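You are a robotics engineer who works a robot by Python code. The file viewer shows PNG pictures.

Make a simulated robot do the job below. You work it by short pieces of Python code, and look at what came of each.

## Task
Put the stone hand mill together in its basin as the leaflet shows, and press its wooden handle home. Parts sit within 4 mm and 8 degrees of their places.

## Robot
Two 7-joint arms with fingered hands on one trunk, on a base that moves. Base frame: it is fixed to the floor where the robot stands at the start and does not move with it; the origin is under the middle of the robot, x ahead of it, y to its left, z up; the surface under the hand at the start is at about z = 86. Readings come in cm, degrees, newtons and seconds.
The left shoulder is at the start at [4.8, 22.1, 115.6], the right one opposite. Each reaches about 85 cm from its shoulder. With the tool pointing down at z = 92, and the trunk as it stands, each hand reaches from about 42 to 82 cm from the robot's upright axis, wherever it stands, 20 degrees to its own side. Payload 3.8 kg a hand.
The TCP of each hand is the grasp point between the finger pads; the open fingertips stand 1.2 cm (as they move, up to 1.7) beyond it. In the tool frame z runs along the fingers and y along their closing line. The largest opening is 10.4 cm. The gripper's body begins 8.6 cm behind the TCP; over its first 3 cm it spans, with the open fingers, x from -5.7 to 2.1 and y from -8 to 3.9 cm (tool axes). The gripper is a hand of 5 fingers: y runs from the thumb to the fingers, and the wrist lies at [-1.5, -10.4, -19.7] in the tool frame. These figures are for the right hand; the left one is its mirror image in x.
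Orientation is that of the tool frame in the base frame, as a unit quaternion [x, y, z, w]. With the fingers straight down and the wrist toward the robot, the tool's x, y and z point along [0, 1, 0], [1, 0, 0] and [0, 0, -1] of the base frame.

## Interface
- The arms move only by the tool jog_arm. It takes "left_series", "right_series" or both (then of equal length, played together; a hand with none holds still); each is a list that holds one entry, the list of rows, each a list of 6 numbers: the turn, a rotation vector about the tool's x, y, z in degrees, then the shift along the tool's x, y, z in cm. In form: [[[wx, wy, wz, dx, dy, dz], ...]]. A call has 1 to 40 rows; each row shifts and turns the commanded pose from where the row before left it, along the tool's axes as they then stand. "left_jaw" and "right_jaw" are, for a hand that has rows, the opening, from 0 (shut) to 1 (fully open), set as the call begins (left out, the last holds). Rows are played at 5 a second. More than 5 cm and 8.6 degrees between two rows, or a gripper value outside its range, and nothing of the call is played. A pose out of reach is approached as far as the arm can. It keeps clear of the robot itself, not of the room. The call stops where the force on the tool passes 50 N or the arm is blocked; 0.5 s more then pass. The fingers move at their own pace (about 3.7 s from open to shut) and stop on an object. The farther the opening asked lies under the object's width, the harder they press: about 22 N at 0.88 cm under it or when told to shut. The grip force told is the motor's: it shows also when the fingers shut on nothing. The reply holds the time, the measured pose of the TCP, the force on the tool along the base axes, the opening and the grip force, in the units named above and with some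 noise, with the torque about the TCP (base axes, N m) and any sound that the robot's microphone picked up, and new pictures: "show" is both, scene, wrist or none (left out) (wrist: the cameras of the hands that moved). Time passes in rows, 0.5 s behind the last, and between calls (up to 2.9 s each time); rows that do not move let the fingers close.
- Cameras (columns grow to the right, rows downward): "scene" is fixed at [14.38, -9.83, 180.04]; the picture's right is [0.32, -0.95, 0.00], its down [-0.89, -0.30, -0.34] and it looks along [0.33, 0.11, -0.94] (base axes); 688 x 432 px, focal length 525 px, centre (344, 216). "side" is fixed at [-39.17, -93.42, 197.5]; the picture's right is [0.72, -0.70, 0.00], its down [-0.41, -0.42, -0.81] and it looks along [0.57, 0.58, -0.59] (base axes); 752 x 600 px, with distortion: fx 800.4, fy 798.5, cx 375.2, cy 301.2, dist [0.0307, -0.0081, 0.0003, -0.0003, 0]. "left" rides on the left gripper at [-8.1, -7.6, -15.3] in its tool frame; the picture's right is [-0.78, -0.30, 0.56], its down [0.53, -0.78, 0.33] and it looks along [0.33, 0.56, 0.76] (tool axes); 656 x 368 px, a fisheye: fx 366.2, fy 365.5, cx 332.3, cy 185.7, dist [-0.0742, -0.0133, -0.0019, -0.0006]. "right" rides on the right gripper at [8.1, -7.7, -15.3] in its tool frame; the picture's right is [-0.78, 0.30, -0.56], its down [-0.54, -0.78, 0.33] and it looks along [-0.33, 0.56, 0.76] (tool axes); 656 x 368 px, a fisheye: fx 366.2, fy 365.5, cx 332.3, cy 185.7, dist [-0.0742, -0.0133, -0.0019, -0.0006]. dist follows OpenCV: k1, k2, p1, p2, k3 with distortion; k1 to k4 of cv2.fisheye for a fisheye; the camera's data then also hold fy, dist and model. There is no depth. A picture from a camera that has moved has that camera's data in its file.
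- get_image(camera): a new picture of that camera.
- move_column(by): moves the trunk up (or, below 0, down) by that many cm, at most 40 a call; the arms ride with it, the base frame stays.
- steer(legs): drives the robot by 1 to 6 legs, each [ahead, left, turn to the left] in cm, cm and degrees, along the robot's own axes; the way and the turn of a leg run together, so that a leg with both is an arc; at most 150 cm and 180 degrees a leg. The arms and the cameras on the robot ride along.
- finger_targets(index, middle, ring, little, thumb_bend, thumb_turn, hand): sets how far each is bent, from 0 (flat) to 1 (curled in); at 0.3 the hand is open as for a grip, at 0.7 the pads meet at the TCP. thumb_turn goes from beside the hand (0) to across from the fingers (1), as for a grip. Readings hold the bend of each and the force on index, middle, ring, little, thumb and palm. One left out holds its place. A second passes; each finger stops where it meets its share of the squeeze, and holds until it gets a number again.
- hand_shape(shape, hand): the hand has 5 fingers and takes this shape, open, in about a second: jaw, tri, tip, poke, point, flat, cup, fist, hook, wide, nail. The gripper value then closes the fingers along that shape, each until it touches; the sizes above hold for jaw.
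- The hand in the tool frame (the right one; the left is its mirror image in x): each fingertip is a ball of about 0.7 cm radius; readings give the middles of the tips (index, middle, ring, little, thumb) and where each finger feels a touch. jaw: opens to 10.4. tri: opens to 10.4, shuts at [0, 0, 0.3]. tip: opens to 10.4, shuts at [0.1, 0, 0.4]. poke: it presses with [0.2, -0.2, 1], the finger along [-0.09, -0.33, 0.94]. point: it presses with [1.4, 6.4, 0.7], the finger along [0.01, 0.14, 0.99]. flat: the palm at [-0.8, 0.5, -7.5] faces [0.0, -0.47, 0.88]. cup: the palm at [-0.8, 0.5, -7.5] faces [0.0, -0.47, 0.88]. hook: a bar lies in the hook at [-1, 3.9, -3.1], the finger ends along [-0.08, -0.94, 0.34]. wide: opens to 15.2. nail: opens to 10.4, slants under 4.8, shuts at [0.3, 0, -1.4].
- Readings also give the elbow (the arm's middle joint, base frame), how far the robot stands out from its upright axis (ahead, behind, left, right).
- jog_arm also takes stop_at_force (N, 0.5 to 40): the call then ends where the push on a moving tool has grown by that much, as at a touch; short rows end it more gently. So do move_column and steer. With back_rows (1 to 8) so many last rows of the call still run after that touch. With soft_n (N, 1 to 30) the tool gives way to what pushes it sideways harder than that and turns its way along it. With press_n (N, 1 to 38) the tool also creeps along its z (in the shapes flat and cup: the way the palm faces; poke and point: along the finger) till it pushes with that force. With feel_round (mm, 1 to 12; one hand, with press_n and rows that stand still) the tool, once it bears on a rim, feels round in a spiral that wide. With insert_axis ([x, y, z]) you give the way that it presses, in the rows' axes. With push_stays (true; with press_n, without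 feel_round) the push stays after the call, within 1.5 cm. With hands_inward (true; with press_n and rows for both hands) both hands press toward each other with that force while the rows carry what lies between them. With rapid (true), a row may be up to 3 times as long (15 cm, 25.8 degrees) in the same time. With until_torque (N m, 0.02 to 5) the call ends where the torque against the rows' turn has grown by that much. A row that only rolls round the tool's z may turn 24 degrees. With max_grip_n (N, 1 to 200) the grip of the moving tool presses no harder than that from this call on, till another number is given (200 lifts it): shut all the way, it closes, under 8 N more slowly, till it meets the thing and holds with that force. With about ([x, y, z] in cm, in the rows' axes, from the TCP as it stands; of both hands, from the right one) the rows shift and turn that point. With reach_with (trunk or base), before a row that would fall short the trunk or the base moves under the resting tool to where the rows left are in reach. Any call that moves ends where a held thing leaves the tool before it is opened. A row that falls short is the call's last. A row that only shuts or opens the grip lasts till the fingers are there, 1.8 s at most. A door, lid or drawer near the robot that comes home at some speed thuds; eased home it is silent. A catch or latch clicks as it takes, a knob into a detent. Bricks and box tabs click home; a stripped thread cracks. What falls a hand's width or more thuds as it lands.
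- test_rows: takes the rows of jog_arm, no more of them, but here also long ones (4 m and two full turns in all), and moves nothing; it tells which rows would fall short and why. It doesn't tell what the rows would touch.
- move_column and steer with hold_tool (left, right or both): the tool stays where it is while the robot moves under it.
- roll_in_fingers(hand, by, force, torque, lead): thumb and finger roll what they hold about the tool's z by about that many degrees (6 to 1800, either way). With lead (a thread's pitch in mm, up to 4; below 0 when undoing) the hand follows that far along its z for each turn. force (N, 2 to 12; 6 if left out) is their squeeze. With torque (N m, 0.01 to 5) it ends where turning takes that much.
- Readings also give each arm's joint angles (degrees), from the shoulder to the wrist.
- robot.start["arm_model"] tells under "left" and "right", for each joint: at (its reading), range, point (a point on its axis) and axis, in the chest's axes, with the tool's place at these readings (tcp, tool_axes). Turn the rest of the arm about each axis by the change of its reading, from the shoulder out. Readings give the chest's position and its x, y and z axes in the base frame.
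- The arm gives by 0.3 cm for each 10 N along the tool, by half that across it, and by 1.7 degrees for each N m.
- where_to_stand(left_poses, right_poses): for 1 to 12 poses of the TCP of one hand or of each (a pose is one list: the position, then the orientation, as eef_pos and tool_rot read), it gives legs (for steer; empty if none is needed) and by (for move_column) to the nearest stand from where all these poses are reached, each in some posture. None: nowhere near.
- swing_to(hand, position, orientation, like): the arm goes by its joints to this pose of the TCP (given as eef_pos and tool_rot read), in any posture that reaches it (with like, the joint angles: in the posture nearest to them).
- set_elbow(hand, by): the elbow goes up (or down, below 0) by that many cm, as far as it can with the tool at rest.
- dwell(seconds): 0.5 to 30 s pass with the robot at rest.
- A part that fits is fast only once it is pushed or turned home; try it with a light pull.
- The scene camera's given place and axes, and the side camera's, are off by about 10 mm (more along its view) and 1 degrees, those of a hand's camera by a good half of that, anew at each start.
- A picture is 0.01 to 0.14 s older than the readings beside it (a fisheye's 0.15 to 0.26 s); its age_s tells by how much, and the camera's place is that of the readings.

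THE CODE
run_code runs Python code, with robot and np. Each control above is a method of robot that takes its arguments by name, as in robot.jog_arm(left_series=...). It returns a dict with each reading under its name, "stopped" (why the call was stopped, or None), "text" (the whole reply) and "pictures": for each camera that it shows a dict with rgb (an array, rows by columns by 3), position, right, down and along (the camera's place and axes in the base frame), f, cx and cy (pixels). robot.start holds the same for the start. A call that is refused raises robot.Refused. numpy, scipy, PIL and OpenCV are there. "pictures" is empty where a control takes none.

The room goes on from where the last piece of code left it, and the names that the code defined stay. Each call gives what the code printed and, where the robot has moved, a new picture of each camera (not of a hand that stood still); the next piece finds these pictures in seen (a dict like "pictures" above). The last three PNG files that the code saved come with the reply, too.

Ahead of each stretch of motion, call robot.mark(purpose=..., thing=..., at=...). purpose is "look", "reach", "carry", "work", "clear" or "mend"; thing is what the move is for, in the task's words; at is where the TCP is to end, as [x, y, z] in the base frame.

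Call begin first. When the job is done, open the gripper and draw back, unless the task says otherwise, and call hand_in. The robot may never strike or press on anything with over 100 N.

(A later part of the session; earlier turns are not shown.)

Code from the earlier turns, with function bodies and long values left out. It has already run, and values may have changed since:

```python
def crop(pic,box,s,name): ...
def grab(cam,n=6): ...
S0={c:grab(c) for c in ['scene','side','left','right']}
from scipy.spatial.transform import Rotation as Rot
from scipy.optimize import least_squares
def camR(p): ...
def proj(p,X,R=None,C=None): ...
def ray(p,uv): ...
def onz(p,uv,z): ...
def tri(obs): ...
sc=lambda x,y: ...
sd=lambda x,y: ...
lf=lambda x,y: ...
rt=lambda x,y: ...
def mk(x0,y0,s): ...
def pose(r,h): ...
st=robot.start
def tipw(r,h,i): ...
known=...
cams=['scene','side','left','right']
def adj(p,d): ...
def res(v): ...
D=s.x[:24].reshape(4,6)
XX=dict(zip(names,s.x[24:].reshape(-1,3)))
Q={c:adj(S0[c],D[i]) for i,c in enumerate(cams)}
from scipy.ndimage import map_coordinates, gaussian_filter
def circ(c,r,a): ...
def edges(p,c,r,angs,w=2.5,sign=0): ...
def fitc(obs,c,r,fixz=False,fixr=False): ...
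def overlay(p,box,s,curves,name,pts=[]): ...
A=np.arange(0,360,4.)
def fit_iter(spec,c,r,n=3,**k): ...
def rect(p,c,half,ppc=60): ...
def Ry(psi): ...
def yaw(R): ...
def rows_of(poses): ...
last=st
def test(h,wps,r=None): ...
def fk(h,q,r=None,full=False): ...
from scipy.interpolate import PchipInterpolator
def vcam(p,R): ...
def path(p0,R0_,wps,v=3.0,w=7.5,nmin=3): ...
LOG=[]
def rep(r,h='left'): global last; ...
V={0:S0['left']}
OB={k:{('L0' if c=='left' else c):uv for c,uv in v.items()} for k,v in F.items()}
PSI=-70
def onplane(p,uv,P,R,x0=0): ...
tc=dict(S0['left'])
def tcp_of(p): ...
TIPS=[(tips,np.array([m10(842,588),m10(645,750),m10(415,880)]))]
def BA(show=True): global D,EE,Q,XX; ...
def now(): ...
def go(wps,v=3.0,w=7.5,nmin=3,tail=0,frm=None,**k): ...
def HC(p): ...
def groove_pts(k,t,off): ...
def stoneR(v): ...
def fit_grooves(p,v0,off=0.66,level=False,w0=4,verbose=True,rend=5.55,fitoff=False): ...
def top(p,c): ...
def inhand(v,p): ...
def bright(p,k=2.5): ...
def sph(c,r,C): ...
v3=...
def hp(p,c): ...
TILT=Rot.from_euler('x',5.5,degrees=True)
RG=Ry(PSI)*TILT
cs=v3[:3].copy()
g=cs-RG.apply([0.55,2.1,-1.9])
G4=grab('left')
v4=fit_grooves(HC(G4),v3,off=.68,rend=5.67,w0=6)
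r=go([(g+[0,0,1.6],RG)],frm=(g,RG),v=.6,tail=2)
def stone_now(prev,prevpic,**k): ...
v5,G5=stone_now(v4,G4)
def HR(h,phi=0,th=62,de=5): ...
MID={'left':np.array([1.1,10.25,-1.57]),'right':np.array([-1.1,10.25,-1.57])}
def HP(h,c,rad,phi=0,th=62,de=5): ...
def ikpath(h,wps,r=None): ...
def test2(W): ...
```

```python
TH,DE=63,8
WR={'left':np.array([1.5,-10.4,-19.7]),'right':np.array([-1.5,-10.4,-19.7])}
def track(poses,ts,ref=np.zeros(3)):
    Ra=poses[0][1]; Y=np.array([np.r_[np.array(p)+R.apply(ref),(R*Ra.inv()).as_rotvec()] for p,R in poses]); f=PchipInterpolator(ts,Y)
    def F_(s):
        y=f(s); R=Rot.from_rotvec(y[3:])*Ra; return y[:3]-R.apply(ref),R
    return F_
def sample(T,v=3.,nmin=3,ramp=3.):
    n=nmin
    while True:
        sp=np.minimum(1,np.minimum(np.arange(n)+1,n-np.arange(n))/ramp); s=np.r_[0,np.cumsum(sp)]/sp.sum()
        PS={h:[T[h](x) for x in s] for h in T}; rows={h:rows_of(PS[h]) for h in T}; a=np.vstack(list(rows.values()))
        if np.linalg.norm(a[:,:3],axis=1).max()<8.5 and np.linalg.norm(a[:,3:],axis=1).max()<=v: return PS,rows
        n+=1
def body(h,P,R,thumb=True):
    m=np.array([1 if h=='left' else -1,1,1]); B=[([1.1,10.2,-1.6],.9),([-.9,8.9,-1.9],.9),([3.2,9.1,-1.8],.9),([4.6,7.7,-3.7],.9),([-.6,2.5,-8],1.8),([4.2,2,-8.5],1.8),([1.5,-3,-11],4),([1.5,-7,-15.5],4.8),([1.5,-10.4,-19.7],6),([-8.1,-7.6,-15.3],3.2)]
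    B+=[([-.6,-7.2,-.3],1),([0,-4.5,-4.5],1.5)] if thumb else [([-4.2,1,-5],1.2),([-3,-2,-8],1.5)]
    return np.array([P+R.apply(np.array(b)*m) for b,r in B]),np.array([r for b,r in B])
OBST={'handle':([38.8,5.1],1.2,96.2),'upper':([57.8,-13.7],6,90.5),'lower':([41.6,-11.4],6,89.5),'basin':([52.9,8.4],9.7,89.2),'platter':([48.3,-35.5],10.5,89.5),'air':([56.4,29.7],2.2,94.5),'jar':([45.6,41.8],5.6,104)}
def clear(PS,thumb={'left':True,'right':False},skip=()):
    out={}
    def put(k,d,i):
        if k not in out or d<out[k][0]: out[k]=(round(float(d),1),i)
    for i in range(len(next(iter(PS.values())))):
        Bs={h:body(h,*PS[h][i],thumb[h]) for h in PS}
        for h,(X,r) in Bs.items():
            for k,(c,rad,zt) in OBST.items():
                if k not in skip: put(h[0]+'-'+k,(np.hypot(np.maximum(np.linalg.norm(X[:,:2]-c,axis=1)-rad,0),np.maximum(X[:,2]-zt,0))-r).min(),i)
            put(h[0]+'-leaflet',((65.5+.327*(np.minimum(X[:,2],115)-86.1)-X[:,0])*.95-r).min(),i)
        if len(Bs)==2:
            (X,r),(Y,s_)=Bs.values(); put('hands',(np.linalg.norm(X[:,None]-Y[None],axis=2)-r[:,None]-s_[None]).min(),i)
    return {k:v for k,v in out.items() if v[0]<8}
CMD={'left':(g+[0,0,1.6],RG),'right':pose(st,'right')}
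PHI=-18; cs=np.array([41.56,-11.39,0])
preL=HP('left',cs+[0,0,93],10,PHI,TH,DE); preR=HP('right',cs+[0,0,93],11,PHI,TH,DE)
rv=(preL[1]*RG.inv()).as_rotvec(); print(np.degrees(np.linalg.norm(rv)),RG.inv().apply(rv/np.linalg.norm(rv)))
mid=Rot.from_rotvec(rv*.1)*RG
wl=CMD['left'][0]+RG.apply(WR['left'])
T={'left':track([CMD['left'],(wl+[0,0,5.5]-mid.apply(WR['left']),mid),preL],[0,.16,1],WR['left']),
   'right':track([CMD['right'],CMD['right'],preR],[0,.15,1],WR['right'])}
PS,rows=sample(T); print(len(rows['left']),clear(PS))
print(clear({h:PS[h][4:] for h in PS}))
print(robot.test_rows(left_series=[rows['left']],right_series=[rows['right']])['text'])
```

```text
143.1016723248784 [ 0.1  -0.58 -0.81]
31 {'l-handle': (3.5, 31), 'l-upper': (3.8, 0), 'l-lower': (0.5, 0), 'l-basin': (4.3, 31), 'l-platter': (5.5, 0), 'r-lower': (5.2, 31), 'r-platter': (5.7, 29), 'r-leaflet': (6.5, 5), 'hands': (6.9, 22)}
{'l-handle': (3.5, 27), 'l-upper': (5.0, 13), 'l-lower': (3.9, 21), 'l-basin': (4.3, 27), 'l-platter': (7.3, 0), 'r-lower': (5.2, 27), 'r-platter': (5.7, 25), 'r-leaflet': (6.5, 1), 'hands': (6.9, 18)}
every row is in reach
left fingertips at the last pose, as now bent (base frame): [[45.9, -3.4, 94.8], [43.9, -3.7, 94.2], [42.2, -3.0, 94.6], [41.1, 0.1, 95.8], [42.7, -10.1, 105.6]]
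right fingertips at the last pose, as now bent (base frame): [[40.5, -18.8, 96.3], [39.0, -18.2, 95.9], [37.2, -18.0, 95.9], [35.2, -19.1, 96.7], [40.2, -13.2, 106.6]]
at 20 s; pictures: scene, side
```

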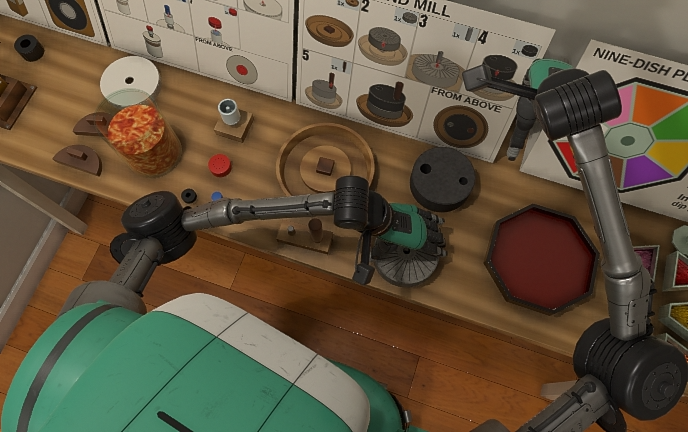

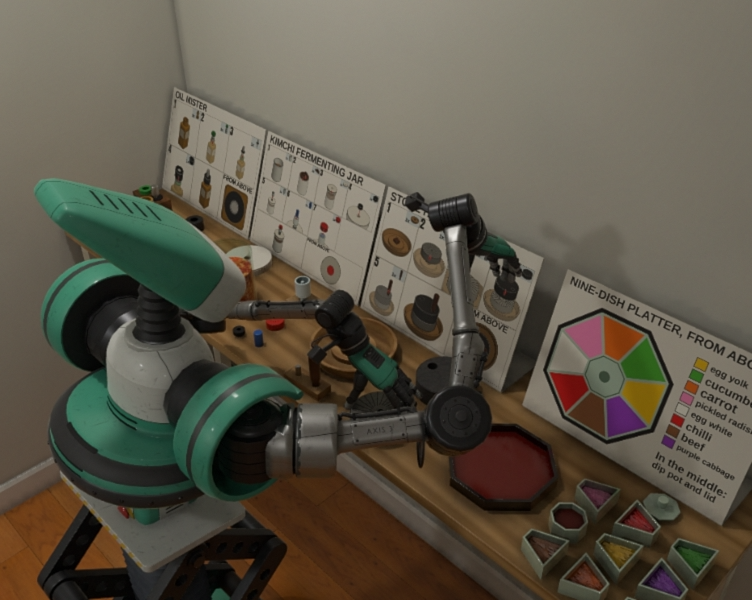

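```python
def rep2(r):
    global last; last=r; LOG.append(r); print('t',r['clock'],'stopped',r['stopped'],'chest',r['chest position'])
    for h in('left','right'):
        p,R=pose(r,h); print(' ',h,p,'dev',p-CMD[h][0],np.degrees((R*CMD[h][1].inv()).as_rotvec()),'F',r.get(h+'_mean force',r[h+'_ft_force']),'ff',r[h+'_finger forces'])
        print('     tips',r[h+'_fingertips'],'touch',r.get(h+'_touch'),'elbow',r[h+'_elbow'],'q',r[h+'_joint angles'])
    ex=[l for l in r['text'].split('\n') if l.split(':')[0] not in st and not any(w in l.split(':')[0] for w in('mean force','_touch','joints allow'))]
    if ex: print('  ',ex)
    return r
def play(PS,rows,tail=0,**k):
    r=robot.jog_arm(**{h+'_series':[rows[h]+[[0.]*6]*tail] for h in rows},**k)
    for h in rows: CMD[h]=PS[h][-1]
    return rep2(r)
preL=HP('left',cs+[0,0,92.5],9,PHI,TH,DE); preR=HP('right',cs+[0,0,92.5],9.5,PHI,TH,DE)
T={'left':track([CMD['left'],(wl+[0,0,5.5]-mid.apply(WR['left']),mid),preL],[0,.16,1],WR['left']),
   'right':track([CMD['right'],CMD['right'],preR],[0,.12,1],WR['right'])}
PS,rows=sample(T,v=3.5); print(len(rows['left']),clear(PS))
robot.mark(purpose='mend',thing='lower stone',at=preL[0].tolist())
robot.finger_targets(index=.06,middle=.03,ring=.06,thumb_bend=.2,hand='left')
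r=rep2(robot.finger_targets(index=.06,middle=.03,ring=.06,little=0,thumb_bend=0,thumb_turn=0,hand='right'))
if max(r['left_finger forces'])<1.5:
    robot.mark(purpose='reach',thing='lower stone, with both hands',at=preL[0].tolist())
    r=play(PS,rows)
    r=rep2(robot.finger_targets(thumb_bend=0,thumb_turn=0,hand='left')); print(r['left_bend'],r['right_bend'])
```

```text
30 {'l-handle': (4.3, 30), 'l-upper': (3.8, 0), 'l-lower': (0.5, 0), 'l-basin': (4.6, 30), 'l-platter': (5.5, 0), 'r-lower': (3.8, 30), 'r-platter': (5.9, 27), 'r-leaflet': (6.5, 4), 'hands': (6.4, 21)}
t 22.1 stopped None chest [0.87, 0.03, 116.22]
  left [40.6  -9.47 89.45] dev [0.07 0.11 0.11] [0.32 0.01 0.18] F [-0.42, 0.19, 0.13] ff [0.1, 0.1, 0.0, 0.0, 0.0, 0.1]
     tips [[-1.02, 9.03, -1.71], [1.01, 10.2, -1.6], [3.22, 9.05, -1.71], [4.6, 7.7, -3.72], [-0.55, -5.83, 0.19]] touch None elbow [28.82, 28.38, 99.35] q [61.1, 17.6, -63.3, 106.8, 56.1, -79.7, 4.9]
  right [ 56.99 -20.51 116.31] dev [0.02 0.   0.01] [0. 0. 0.] F [0.02, -0.24, 0.1] ff [0.0, 0.0, 0.1, 0.0, 0.0, 0.0]
     tips [[0.8, 6.8, -0.07], [-1.14, 9.4, -0.93], [-3.21, 9.06, -1.72], [-5.03, 6.57, -2.54], [3.61, -7.81, -1.2]] touch None elbow [28.06, -40.3, 115.79] q [93.1, 42.3, -49.1, 94.3, -119.0, 101.1, -141.7]
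t 28.5 stopped None chest [0.78, -0.0, 116.03]
  left [ 42.47  -8.48 100.95] dev [ 0.08  0.08 -0.04] [0.29 0.   0.27] F [0.7, 0.2, -0.1] ff [0.0, 0.0, 0.0, 0.0, 0.0, 0.0]
     tips [[-1.02, 9.03, -1.71], [1.01, 10.2, -1.6], [3.22, 9.05, -1.71], [4.6, 7.7, -3.72], [-0.55, -5.83, 0.19]] touch None elbow [29.31, 29.51, 101.28] q [63.1, 18.6, -46.6, 107.3, 73.5, -100.2, 141.7]
  right [ 40.55 -14.68 101.07] dev [ 0.13 -0.04  0.08] [0.05 0.12 0.09] F [0.4, 0.2, 0.8] ff [0.1, 0.0, 0.0, 0.1, 0.1, 0.1]
     tips [[0.95, 9.14, -1.76], [-1.15, 10.23, -1.47], [-3.21, 9.06, -1.72], [-5.44, 7.72, -3.83], [10.8, -4.55, -8.92]] touch None elbow [12.11, -50.28, 112.58] q [57.7, 78.9, -41.9, 137.0, -87.9, 74.0, -18.7]
t 29.8 stopped None chest [0.77, -0.0, 116.03]
  left [ 42.45  -8.5  100.97] dev [ 0.06  0.06 -0.02] [0.15 0.06 0.1 ] F [0.02, 0.06, -0.01] ff [0.0, 0.1, 0.0, 0.1, 0.0, 0.0]
     tips [[-1.02, 9.03, -1.71], [1.01, 10.2, -1.6], [3.22, 9.05, -1.71], [4.6, 7.7, -3.72], [-3.98, -7.54, -1.11]] touch None elbow [29.31, 29.51, 101.28] q [63.1, 18.6, -46.6, 107.3, 73.4, -100.2, 141.6]
  right [ 40.54 -14.68 101.07] dev [ 0.12 -0.04  0.08] [-0.05  0.17  0.23] F [0.06, -0.04, 0.03] ff [0.0, 0.0, 0.0, 0.0, 0.1, 0.0]
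     tips [[0.95, 9.14, -1.76], [-1.15, 10.23, -1.47], [-3.21, 9.06, -1.72], [-5.44, 7.72, -3.83], [10.8, -4.55, -8.92]] touch None elbow [12.11, -50.28, 112.58] q [57.7, 78.8, -41.9, 136.9, -87.9, 74.1, -18.9]
[0.06, 0.03, 0.06, 0.0, 0.15, 0.72] [0.04, 0.03, 0.06, 0.0, 0.03, 0.0]
at 30 s; pictures: scene, right, left, side
```

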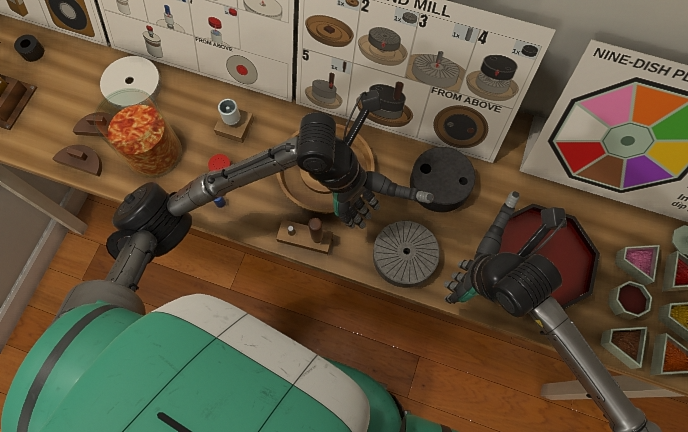

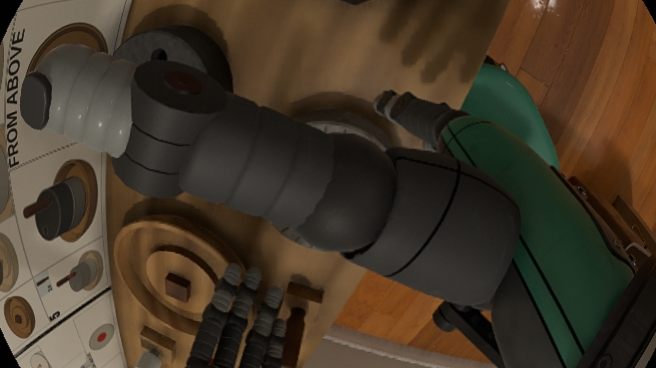

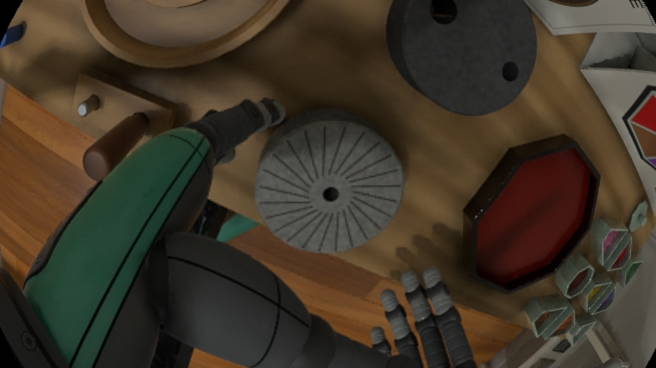

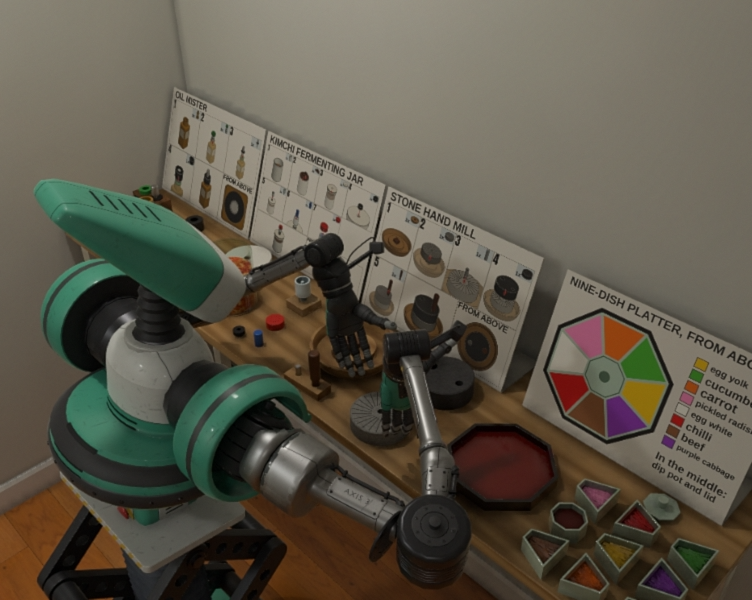

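```python
V[4]=grab('left'); G6=V[4]
crop(bright(V[4],1.8),(0,0,220,200),6,'a.png'); crop(bright(V[4],1.8),(380,0,656,200),5,'b.png')
c6=onz(HC(G6),(330.7,193.7),89.4)[0]; v6=fit_grooves(HC(G6),[*c6,0,0,-2],fitoff=True)
def FC(c,n=4): return adj(grab(c,n),D[cams.index(c)])
sn=FC('scene'); sdn=FC('side')
c=onz(sn,(406.5,251),89.4)[0]; vs=fit_grooves(sn,[*c,0,0,-2],level=True,w0=2,off=.68,rend=5.67)
for k in('pin','handle','hhole','feed','holderFL','holderFR','nBL','mBR','blue'): print(k,proj(HC(G6),XX[k])[0])
crop(bright(sdn,1.6),(290,300,490,460),7,'c.png')
```

```text
stone [ 41.24 -11.35  89.4   -0.25  -0.48  -0.03] n 240 24 med 0.011 off 0.682 rend 5.617
stone [ 41.29 -11.43  89.57  -0.     0.    -0.4 ] n 184 19 med 0.029 off 0.680 rend 5.670
pin [ 80.84 105.93]
handle [ 93.26 161.29]
hhole [512.56  71.06]
feed [446.45   8.54]
holderFL [ 70.65 109.18]
holderFR [158.67 151.1 ]
nBL [580.19  69.46]
mBR [554.53  35.43]
blue [ 1.21 34.48]
at 30 s; pictures: a.png, b.png, c.png
```

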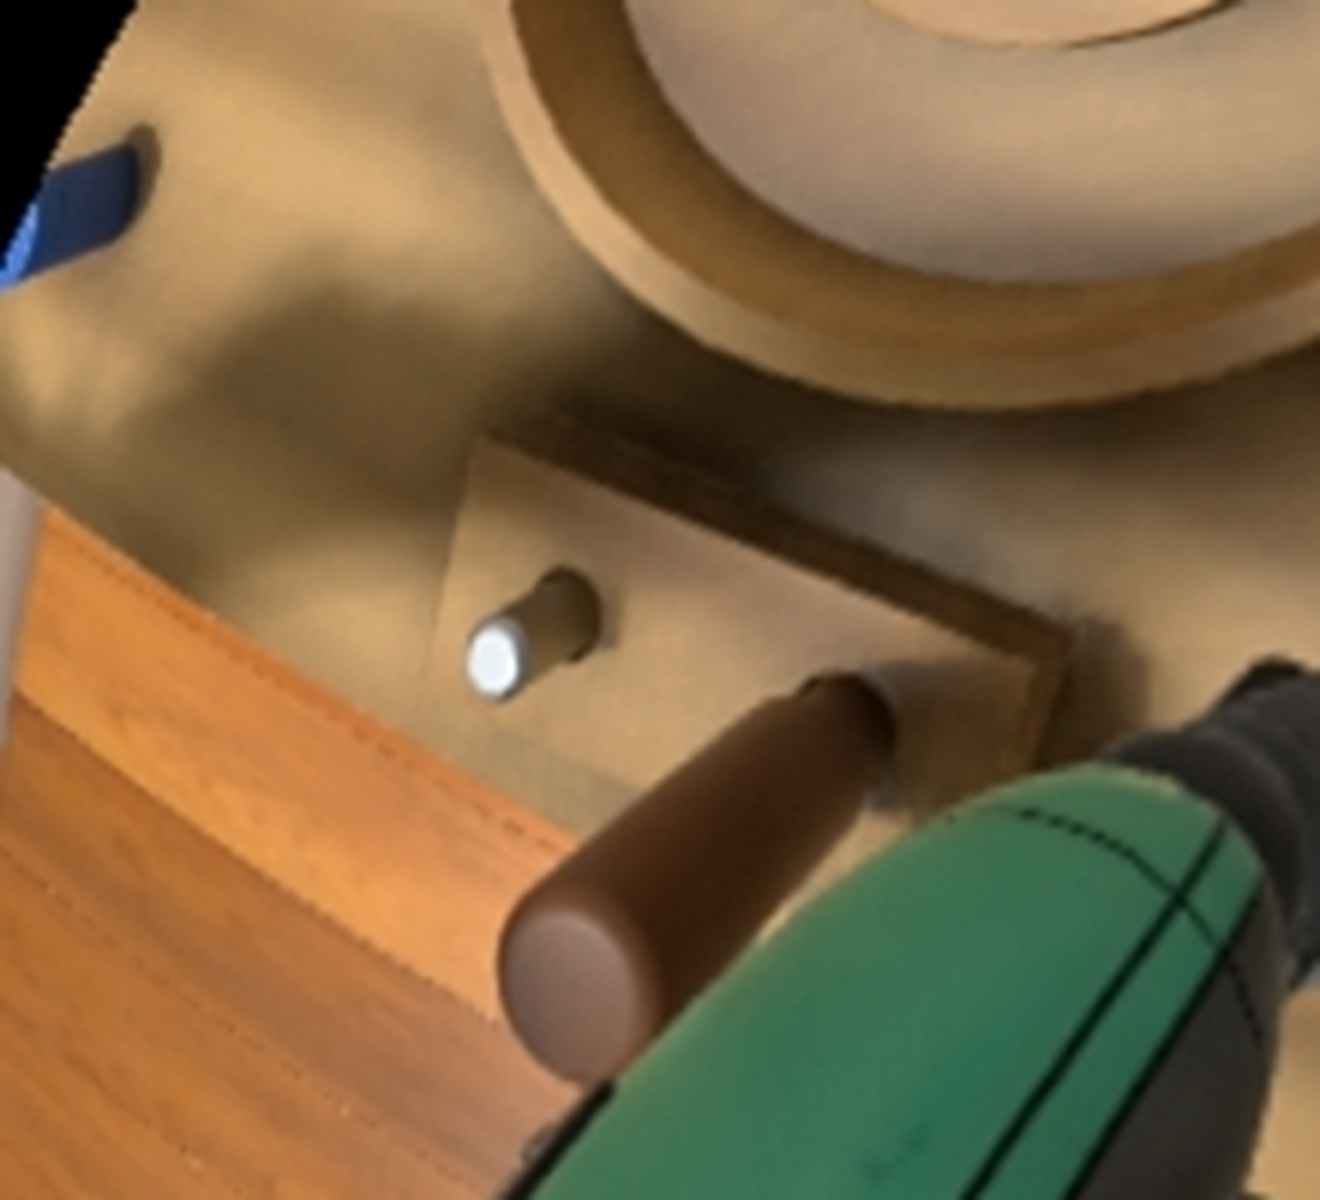

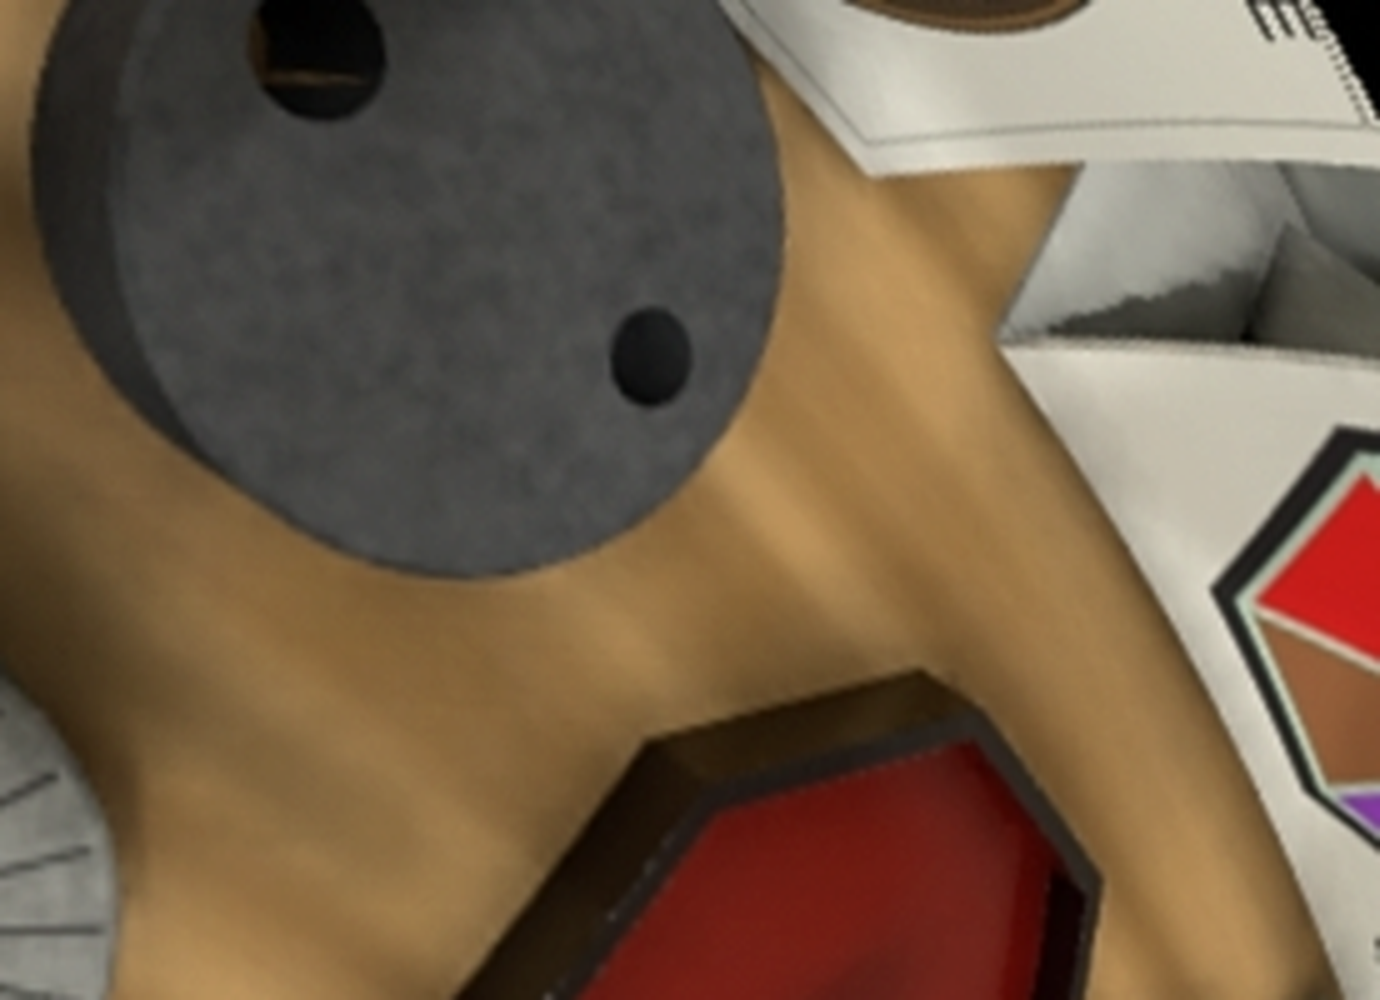

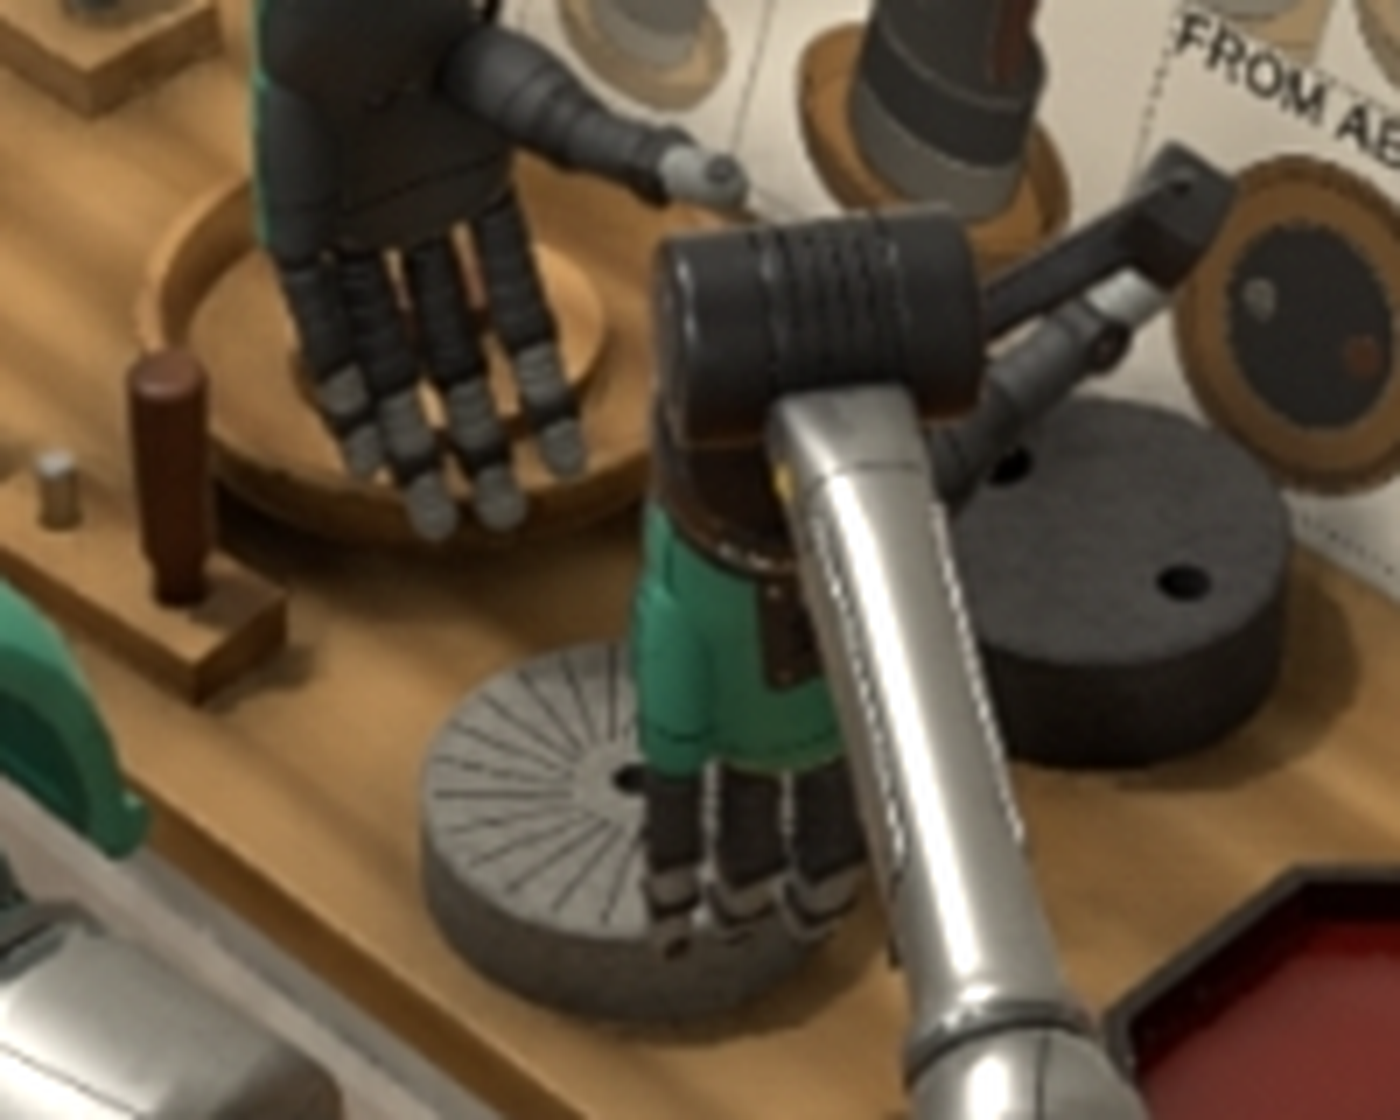

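```python
m6=mk(0,0,6); m5=mk(380,0,5)
OB['pin']['L4']=m6(492,662); OB['handle']['L4']=m6(573,990); OB['hhole']['L4']=m5(651.5,356.5); OB['feed']['L4']=m5(317,53); OB['mBR']['L4']=m5(872,178); OB['nBL']['L4']=m5(998,344); OB['rw1']['L4']=m5(1365,474); OB['rw2']['L4']=m5(1254,603)
OB['hhole']['side']=mk(290,300,7)(1184,581)
OB['lh2']={'L4':proj(HC(G6),v6[:3])[0],'scene':proj(sn,vs[:3])[0]}
OB['lhole']['L1']=proj(Q['L1'],[42.16,-12.63,89.43])[0]; OB['lhole']['L2']=proj(Q['L2'],[42.19,-12.63,89.43])[0]
V.pop(3,None); V1raw=dict(V[1]); P1,R1=tcp_of(V1raw)
def lagged(lam):
    q=vcam(P1+lam*np.array([-2.5,20.3,10.8]),Rot.from_euler('z',50*lam,degrees=True)*R1); q['rgb']=V1raw['rgb']; return q
def BA():
    global D,XX,Q,EE
    names=list(OB); LV=sorted(V); n0=25+6*len(LV)
    def camsof(v):
        D=v[:24].reshape(4,6); E=v[24:n0-1].reshape(-1,6)
        Q={c:adj(S0[c],D[i]) for i,c in enumerate(cams)}
        for j,i in enumerate(LV): Q['L%d'%i]=adj(lagged(v[n0-1]/100) if i==1 else V[i],D[2]+E[j])
        return D,E,Q
    def res(v):
        D,E,Q=camsof(v); X=dict(zip(names,v[n0:].reshape(-1,3))); o=[]
        for c in Q:
            ks=[k for k in names if c in OB[k]]
            if ks: o.append(((proj(Q[c],np.array([X[k] for k in ks]))-np.array([OB[k][c] for k in ks]))/np.array([[.25 if k in('lhole','feed','hhole','pin','nC','reddot') or k[:2]=='lh' else .6] for k in ks])).ravel())
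        for c,x,uv in known: o.append((proj(Q[c],x)[0]-uv)/1.5)
        for t,uv in TIPS: o.append(((proj(adj(tc,D[2]),t)-uv)/3).ravel())
        sg=np.array([[.8,.8,.8,.8,.8,2]]*2+[[.5,.5,.5,.5,.5,1.2]]*2)
        o+=[(D/sg).ravel(),(E/np.array([.08]*3+[.05]*3)).ravel(),[(v[n0-1]-.5)/.6]]; return np.concatenate(o)
    X0=np.array([XX[k] if k in XX else tri([(Q[c] if c in Q else adj(V[int(c[1:])],D[2]),uv) for c,uv in OB[k].items()])[0] for k in names])
    s=least_squares(res,np.r_[D.ravel(),np.zeros(n0-24),X0.ravel()],loss='soft_l1',f_scale=2)
    D,EE,Q=camsof(s.x); XX=dict(zip(names,s.x[n0:].reshape(-1,3))); print(D);print(EE,s.x[n0-1])
    for k in ['boss','pin','handle','feed','hhole','holderFL','holderFR','mBL','mBR','nBL']+[k for k in names if k[:2]=='lh']: print(k,XX[k],{c:np.round(proj(Q[c],XX[k])[0]-uv,1).tolist() for c,uv in OB[k].items()})
BA()
v6=fit_grooves(Q['L4'],[*XX['lh2'],0,0,0],fitoff=True)
for c in('L1','L2'): fit_grooves(Q[c],[*XX['lhole'],0,0,-5.4],fitoff=True)
pl,e=fit_iter([(Q[c],A) for c in ['scene','side','L0','L1','right']],XX['boss']-[0,0,1.2],5.0); print('plinth',pl,e)
for h in('left','right'):
    P,R=HP(h,[0,0,1.0],6.6,0,TH,DE); X=P+R.apply(last[h+'_fingertips']); print(h,X,np.hypot(X[:,0],X[:,1]))
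```

```text
[[-0.51 -0.44 -0.33 -0.64  0.53 -2.  ]
 [ 0.35 -0.19  0.38 -0.2  -0.8  -0.21]
 [-0.16  0.07  0.13  0.49 -0.38  1.27]
 [-0.23 -0.24 -0.2  -0.04 -0.02  1.03]]
[[-0.01  0.02 -0.04 -0.01  0.02 -0.02]
 [ 0.04 -0.02 -0.06  0.03 -0.05  0.04]
 [-0.05  0.05  0.04 -0.02  0.03  0.02]
 [ 0.   -0.07  0.05 -0.01  0.   -0.05]] -0.2710148305913168
boss [52.62  8.5  89.47] {'scene': [0.3, 0.3], 'side': [0.4, 0.1], 'L0': [0.3, 0.1], 'right': [-0.2, -0.4], 'L1': [0.0, 0.2]}
pin [38.24 10.1  90.24] {'scene': [0.2, -0.1], 'side': [0.0, -0.0], 'L0': [-0.0, 0.2], 'L1': [0.1, -0.1], 'L4': [-0.1, -0.1]}
handle [38.62  5.12 96.32] {'scene': [0.0, 0.4], 'side': [-0.1, 0.3], 'L1': [-0.4, 0.0], 'L4': [-0.1, 0.2]}
feed [57.65 -9.95 90.68] {'scene': [0.1, 0.0], 'side': [-0.1, 0.1], 'L0': [-0.1, 0.0], 'right': [-0.1, 0.1], 'L1': [0.1, -0.1], 'L4': [0.1, -0.2]}
hhole [ 57.54 -17.34  90.68] {'scene': [0.0, -0.0], 'right': [0.1, -0.3], 'L1': [0.0, 0.2], 'L4': [-0.0, 0.2], 'side': [0.0, -0.0]}
holderFL [36.1  12.38 87.72] {'scene': [-0.1, -0.2], 'side': [0.0, 0.2], 'L0': [0.1, 0.1]}
holderFR [36.82  2.49 87.81] {'scene': [-0.4, -0.0], 'side': [-0.0, 0.1], 'L1': [-0.1, -0.1]}
mBL [65.3  19.82 86.47] {'scene': [0.1, -0.2], 'L0': [0.1, 0.2], 'side': [-0.2, -0.2], 'right': [0.2, 0.0]}
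mBR [ 65.32 -22.31  86.46] {'scene': [0.3, -0.4], 'right': [0.1, 0.3], 'side': [-0.4, 0.3], 'L0': [0.3, -1.3], 'L1': [-0.0, 0.0], 'L4': [-0.7, -0.1]}
nBL [ 65.4  -27.82  86.36] {'scene': [0.1, 0.4], 'right': [-0.5, -0.1], 'side': [0.1, 0.5], 'L1': [-1.0, -0.3], 'L4': [-0.1, 0.1]}
lhole [ 42.04 -12.46  89.61] {'scene': [-0.0, 0.2], 'right': [0.1, 0.1], 'L1': [-0.0, 0.1], 'L2': [-0.1, 0.0]}
lh2 [ 41.21 -11.28  89.62] {'L4': [0.0, 0.0], 'scene': [-0.0, 0.0]}
stone [ 41.21 -11.27  89.62  -0.17  -0.03  -0.27] n 240 24 med 0.010 off 0.683 rend 5.644
stone [ 42.04 -12.47  89.61   0.08  -0.33  -5.21] n 240 24 med 0.013 off 0.687 rend 5.654
stone [ 42.04 -12.46  89.61  -0.11   0.07  -5.14] n 240 21 med 0.008 off 0.678 rend 5.679
plinth [52.56  8.59 88.25  4.96] 0.024536019406547815
left [[ 1.94  6.17  2.43]
 [ 0.08  6.6   1.07]
 [-2.26  6.18  1.83]
 [-3.92  7.36  3.73]
 [ 2.85 -1.89 17.2 ]] [6.47 6.6  6.58 8.34 3.42]
right [[ 1.88 -6.27  2.35]
 [-0.05 -6.5   0.97]
 [-2.25 -6.19  1.82]
 [-4.75 -7.47  3.64]
 [ 9.48 -6.43 19.02]] [ 6.54  6.5   6.59  8.85 11.46]
at 30 s; pictures: none, as the robot has not moved
```

```python
def both(wps,v=2.,tail=0,nmin=3,ramp=3.,dry=False,**k):
    """wps: rows of (x,y,z of the middle fingertips' midpoint, radius, phi[, rx, ry])"""
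    global B
    Y=np.array([B]+[list(w)+list(B[len(w):]) for w in wps],float); d=np.diff(Y,axis=0)
    t=np.r_[0,np.cumsum(np.linalg.norm(d*[1,1,1,1.5,.12,.15,.15],axis=1)+1e-3)]; f=PchipInterpolator(t/t[-1],Y)
    def F_(h):
        def G_(s):
            y=f(s); P,R=HP(h,[0,0,0],y[3],y[4],TH,DE); Tl=Rot.from_rotvec(np.radians([y[5],y[6],0])); return y[:3]+Tl.apply(P),Tl*R
        return G_
    PS,rows=sample({h:F_(h) for h in('left','right')},v,nmin,ramp)
    if dry: return PS,rows
    r=play(PS,rows,tail,**k); B=Y[-1].copy(); return r
B=np.array([41.56,-11.39,92.5,9.25,PHI,0,0]); B[:2]-=.25*Rot.from_euler('z',PHI,degrees=True).apply([0,1,0])[:2]
print([HP(h,B[:3],B[3],B[4],TH,DE)[0]-CMD[h][0] for h in CMD])
cx,cy=v6[:2]
robot.mark(purpose='reach',thing='lower stone, with both hands',at=HP('left',[cx,cy,87.25],5.6,PHI,TH,DE)[0].tolist())
robot.finger_targets(thumb_bend=.5,thumb_turn=.97,hand='left')
r=both([(cx,cy,88.6,7.9,PHI),(cx,cy,87.3,7.1,PHI),(cx,cy,87.2,5.6,PHI)],v=1.,tail=2)
G7=grab('left',3)
```

```text
[array([-0.,  0.,  0.]), array([0., 0., 0.])]
t 34.1 stopped None chest [0.75, 0.04, 116.03]
  left [ 41.45 -11.    95.61] dev [ 0.46  0.68 -0.08] [ 1.76 -0.17  0.47] F [2.08, 8.84, -0.76] ff [1.9, 4.2, 4.5, 0.0, 0.1, 0.0]
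     tips [[-1.19, 9.05, -1.89], [1.08, 10.24, -1.51], [3.22, 9.05, -1.71], [4.6, 7.7, -3.72], [-0.18, -5.01, 0.32]] touch [[-1.13, 8.89, -1.35], [1.11, 9.98, -1.09], [3.04, 8.92, -1.27], None, None] elbow [28.44, 28.1, 99.05] q [58.8, 16.6, -52.4, 106.7, 66.4, -95.9, 142.1]
  right [ 41.2  -11.3   95.49] dev [-0.07 -0.48 -0.2 ] [-1.5   0.92  0.18] F [-3.99, -7.63, 1.17] ff [0.0, 4.0, 5.7, 0.0, 0.0, 0.0]
     tips [[1.12, 9.5, -2.26], [-1.06, 10.31, -1.73], [-3.25, 9.21, -1.69], [-5.44, 7.72, -3.83], [10.8, -4.55, -8.92]] touch [None, [-1.02, 10.08, -1.18], [-3.02, 9.01, -1.42], None, None] elbow [15.4, -48.42, 108.55] q [54.5, 69.0, -48.8, 135.8, -101.9, 74.8, -13.3]
at 34 s; pictures: scene, right, left, side
```

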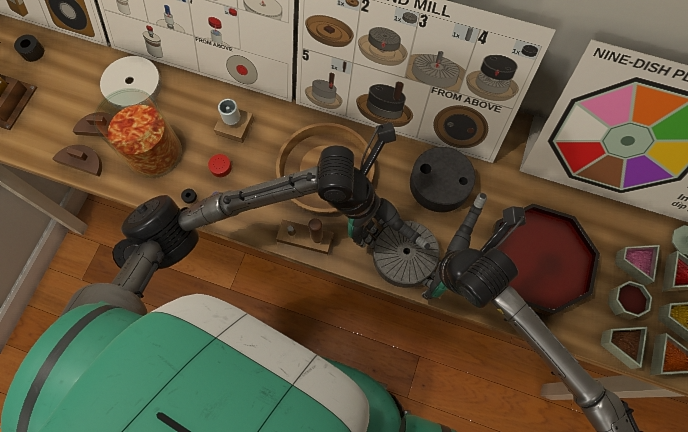

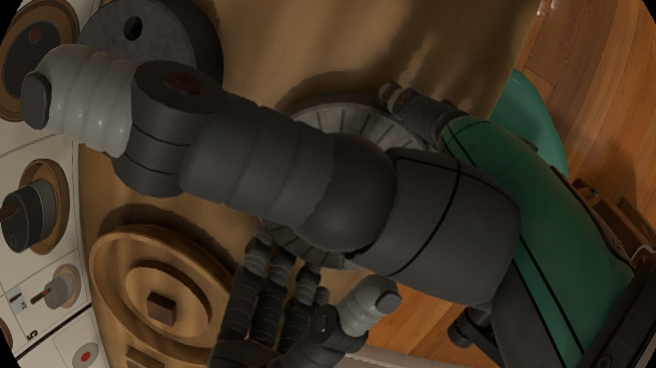

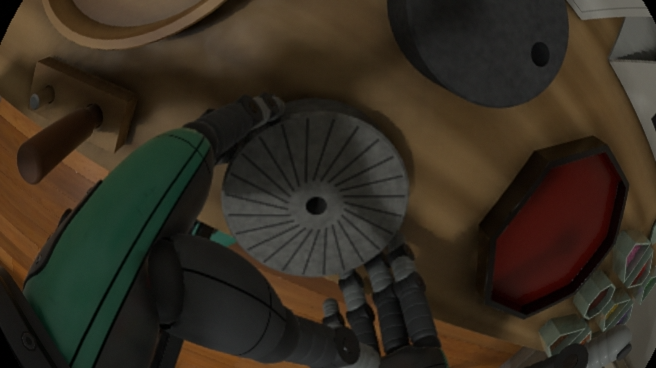

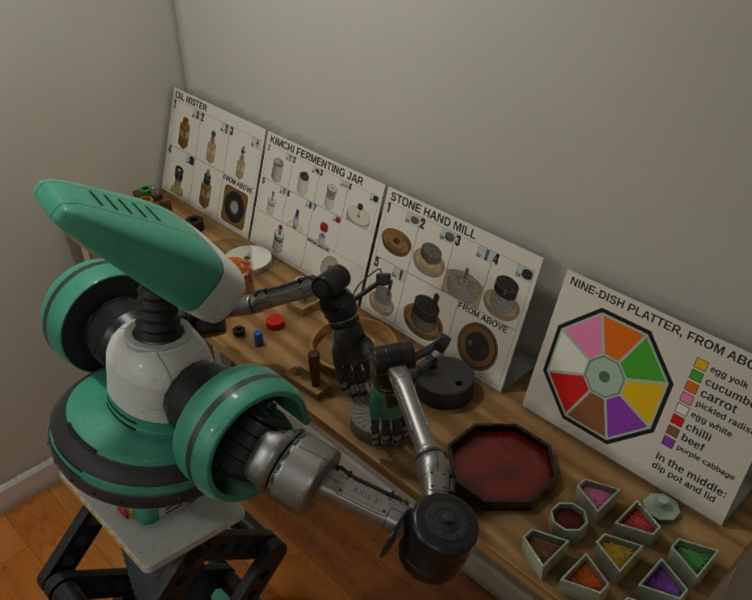

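```python
print(last['right_bend'],last['left_bend'])
PS,rows=both([(cx,cy,87.2,4.4,PHI),(cx,cy,93,4.4,PHI),(52.6,8.5,93,4.4,PHI),(52.6,8.5,89,4.4,PHI)],dry=True)
t=robot.test_rows(left_series=[rows['left']],right_series=[rows['right']]); print(t['text'])
if 'every row' in t['text']:
    robot.mark(purpose='carry',thing='lower stone',at=HP('left',[52.6,8.5,89.3],4.5,PHI,TH,DE)[0].tolist())
    r=both([(cx,cy,87.2,4.5,PHI)],v=.5,tail=2)
    if r['right_finger forces'][0]<2: r=rep2(robot.finger_targets(index=.07,hand='right'))
```

```text
[0.0, 0.02, 0.05, 0.0, 0.03, 0.0] [0.05, 0.03, 0.06, 0.0, 0.32, 1.0]
every row is in reach
left fingertips at the last pose, as now bent (base frame): [[55.8, 12.0, 90.6], [53.9, 12.8, 89.2], [51.7, 13.2, 89.9], [50.4, 14.8, 91.9], [50.8, 4.7, 101.9]]
right fingertips at the last pose, as now bent (base frame): [[53.2, 3.4, 90.3], [51.3, 4.2, 89.0], [49.3, 5.2, 89.8], [46.5, 4.8, 91.6], [60.3, 1.6, 107.0]]
t 35.8 stopped None chest [0.74, 0.01, 116.03]
  left [ 41.2  -11.84  95.54] dev [ 0.55  0.88 -0.15] [ 2.63 -0.63  0.46] F [4.79, 13.82, 1.89] ff [5.5, 4.2, 5.5, 0.0, 0.1, 0.0]
     tips [[-1.16, 9.44, -2.29], [1.06, 10.67, -1.93], [3.43, 9.51, -2.12], [4.6, 7.7, -3.72], [-0.18, -5.01, 0.32]] touch [[-1.0, 9.25, -1.85], [1.05, 10.47, -1.7], [3.17, 9.33, -1.76], None, None] elbow [28.81, 27.5, 99.31] q [59.6, 15.2, -53.4, 106.3, 65.3, -96.5, 143.1]
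  right [ 41.51 -10.62  95.43] dev [-0.1  -0.85 -0.26] [-2.64  1.26  0.05] F [-6.74, -15.39, 1.78] ff [0.1, 8.6, 8.2, 0.0, 0.0, 0.0]
     tips [[1.13, 9.68, -2.5], [-1.1, 10.7, -2.01], [-3.24, 9.53, -2.19], [-5.44, 7.72, -3.83], [10.8, -4.55, -8.92]] touch [None, [-1.11, 10.37, -1.65], [-2.98, 9.37, -1.83], None, None] elbow [16.73, -47.9, 107.7] q [56.1, 65.8, -49.8, 135.0, -103.4, 78.1, -11.7]
t 37.1 stopped None chest [0.76, -0.08, 116.24]
  left [ 41.02 -11.97  95.67] dev [ 0.37  0.75 -0.02] [ 2.71 -0.74  0.52] F [4.49, 14.85, 1.67] ff [6.9, 0.1, 7.1, 0.0, 0.0, 0.0]
     tips [[-1.11, 9.58, -2.45], [1.1, 10.87, -2.34], [3.37, 9.63, -2.09], [4.6, 7.7, -3.72], [-0.24, -5.08, 0.42]] touch [[-1.04, 9.46, -2.0], None, [3.18, 9.39, -1.81], None, None] elbow [28.82, 27.45, 99.16] q [59.6, 15.1, -53.4, 106.3, 65.3, -96.4, 143.1]
  right [ 41.4  -10.72  95.35] dev [-0.21 -0.95 -0.34] [-2.97  1.33 -0.24] F [-6.52, -16.82, 0.27] ff [6.2, 6.5, 7.4, 0.0, 0.0, 0.0]
     tips [[1.24, 9.4, -2.18], [-1.02, 10.47, -1.9], [-3.21, 9.43, -2.13], [-5.44, 7.72, -3.83], [10.8, -4.55, -8.92]] touch [[1.06, 9.22, -1.77], [-1.15, 10.33, -1.55], [-2.99, 9.29, -1.74], None, None] elbow [16.4, -47.73, 107.68] q [56.0, 65.9, -49.9, 135.1, -103.6, 78.1, -11.4]
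at 37 s; pictures: scene, right, left, side
```

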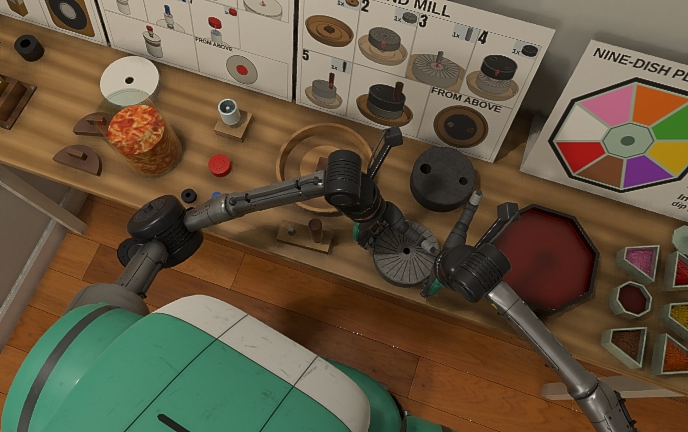

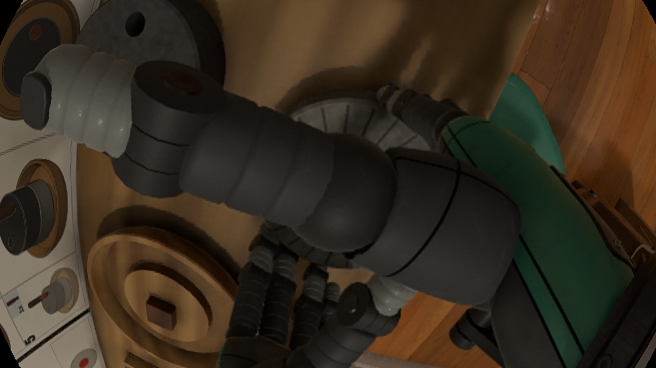

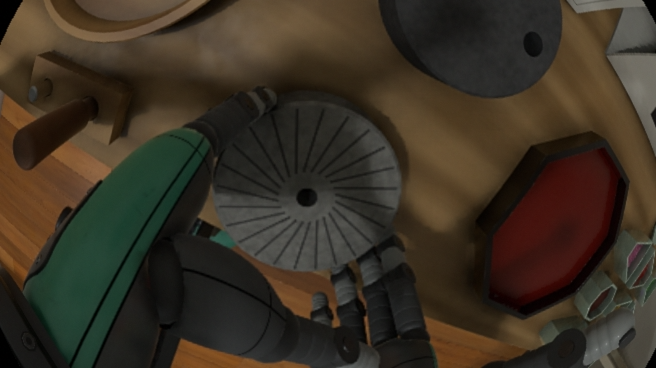

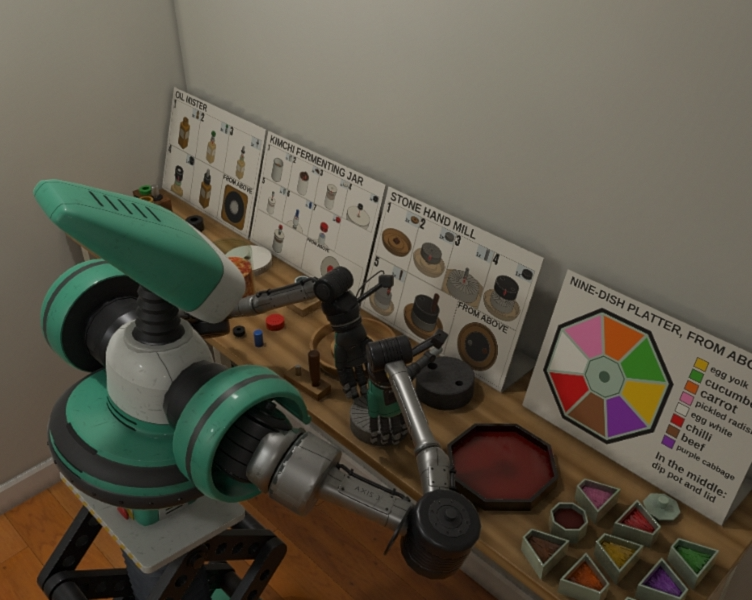

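```python
print(last['right_bend'],last['left_bend'])
r=rep2(robot.finger_targets(index=.07,middle=.04,ring=.07,hand='left'))
G7=grab('left',3); c=onz(HC(G7),(307,197),89.6)[0]
v7,G7=stone_now(np.array([*c,0,0,0.]),G7)
r=both([(cx,cy,88.8,4.4,PHI)],v=.6,tail=2)
v8,G8=stone_now(v7,G7)
```

```text
[0.01, 0.01, 0.03, 0.0, 0.03, 0.0] [0.0, 0.0, 0.01, 0.0, 0.32, 1.0]
t 38.4 stopped None chest [0.78, -0.07, 116.24]
  left [ 41.11 -11.9   95.58] dev [ 0.46  0.82 -0.11] [ 2.78 -0.65  0.48] F [4.38, 14.56, 1.3] ff [7.5, 0.5, 6.8, 0.0, 0.1, 0.0]
     tips [[-1.02, 9.63, -2.33], [1.16, 10.81, -2.21], [3.22, 9.58, -2.21], [4.6, 7.7, -3.72], [-0.21, -4.97, 0.28]] touch [[-1.09, 9.33, -2.01], [1.01, 10.51, -1.64], [3.16, 9.45, -1.76], None, None] elbow [28.82, 27.45, 99.16] q [59.6, 15.2, -53.4, 106.3, 65.3, -96.5, 143.2]
  right [ 41.42 -10.72  95.36] dev [-0.19 -0.95 -0.33] [-2.98  1.27 -0.14] F [-6.98, -17.71, 0.55] ff [5.8, 5.6, 8.1, 0.1, 0.0, 0.0]
     tips [[1.1, 9.44, -2.22], [-1.11, 10.52, -1.89], [-3.2, 9.51, -1.92], [-5.44, 7.72, -3.83], [10.8, -4.55, -8.92]] touch [[1.03, 9.2, -1.79], [-1.11, 10.28, -1.5], [-3.04, 9.27, -1.66], None, None] elbow [16.48, -47.83, 107.99] q [56.1, 65.9, -49.8, 135.0, -103.5, 78.3, -11.5]
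stone [ 41.21 -11.43  89.67   0.01  -0.05  -0.11] n 240 24 med 0.009 off 0.680 rend 5.670
in hand [0.85 5.52 2.34] tcp [ 41.03 -12.12  95.68]
t 40.1 stopped None chest [0.9, -0.1, 116.0]
  left [ 41.06 -11.83  96.97] dev [ 0.44  0.99 -0.32] [ 2.79 -0.53  0.67] F [6.08, 18.22, -5.18] ff [6.6, 6.8, 5.8, 0.0, 0.0, 0.0]
     tips [[-1.22, 9.63, -2.4], [1.09, 10.81, -2.09], [3.22, 9.58, -2.21], [4.6, 7.7, -3.72], [-0.23, -5.09, 0.44]] touch [[-1.07, 9.41, -2.01], [1.01, 10.48, -1.7], [3.22, 9.41, -1.72], None, None] elbow [29.06, 27.22, 99.88] q [60.8, 14.5, -52.4, 106.4, 66.3, -98.1, 144.1]
  right [ 41.49 -10.6   96.97] dev [-0.15 -0.92 -0.32] [-2.57  1.16 -0.27] F [-6.59, -18.12, -5.2] ff [5.9, 6.4, 8.0, 0.0, 0.0, 0.0]
     tips [[1.07, 9.51, -2.25], [-1.12, 10.54, -1.99], [-3.2, 9.51, -2.04], [-5.44, 7.72, -3.83], [10.8, -4.55, -8.92]] touch [[0.99, 9.12, -1.81], [-1.17, 10.46, -1.55], [-2.96, 9.39, -1.72], None, None] elbow [16.66, -47.58, 108.06] q [57.6, 65.5, -48.5, 135.1, -101.4, 79.7, -11.1]
stone [ 41.35 -11.09  90.82  -0.77  -0.29   0.11] n 240 24 med 0.008 off 0.680 rend 5.670
in hand [0.81 5.61 2.31] tcp [ 41.12 -11.85  96.89]
at 40 s; pictures: scene, right, left, side
```

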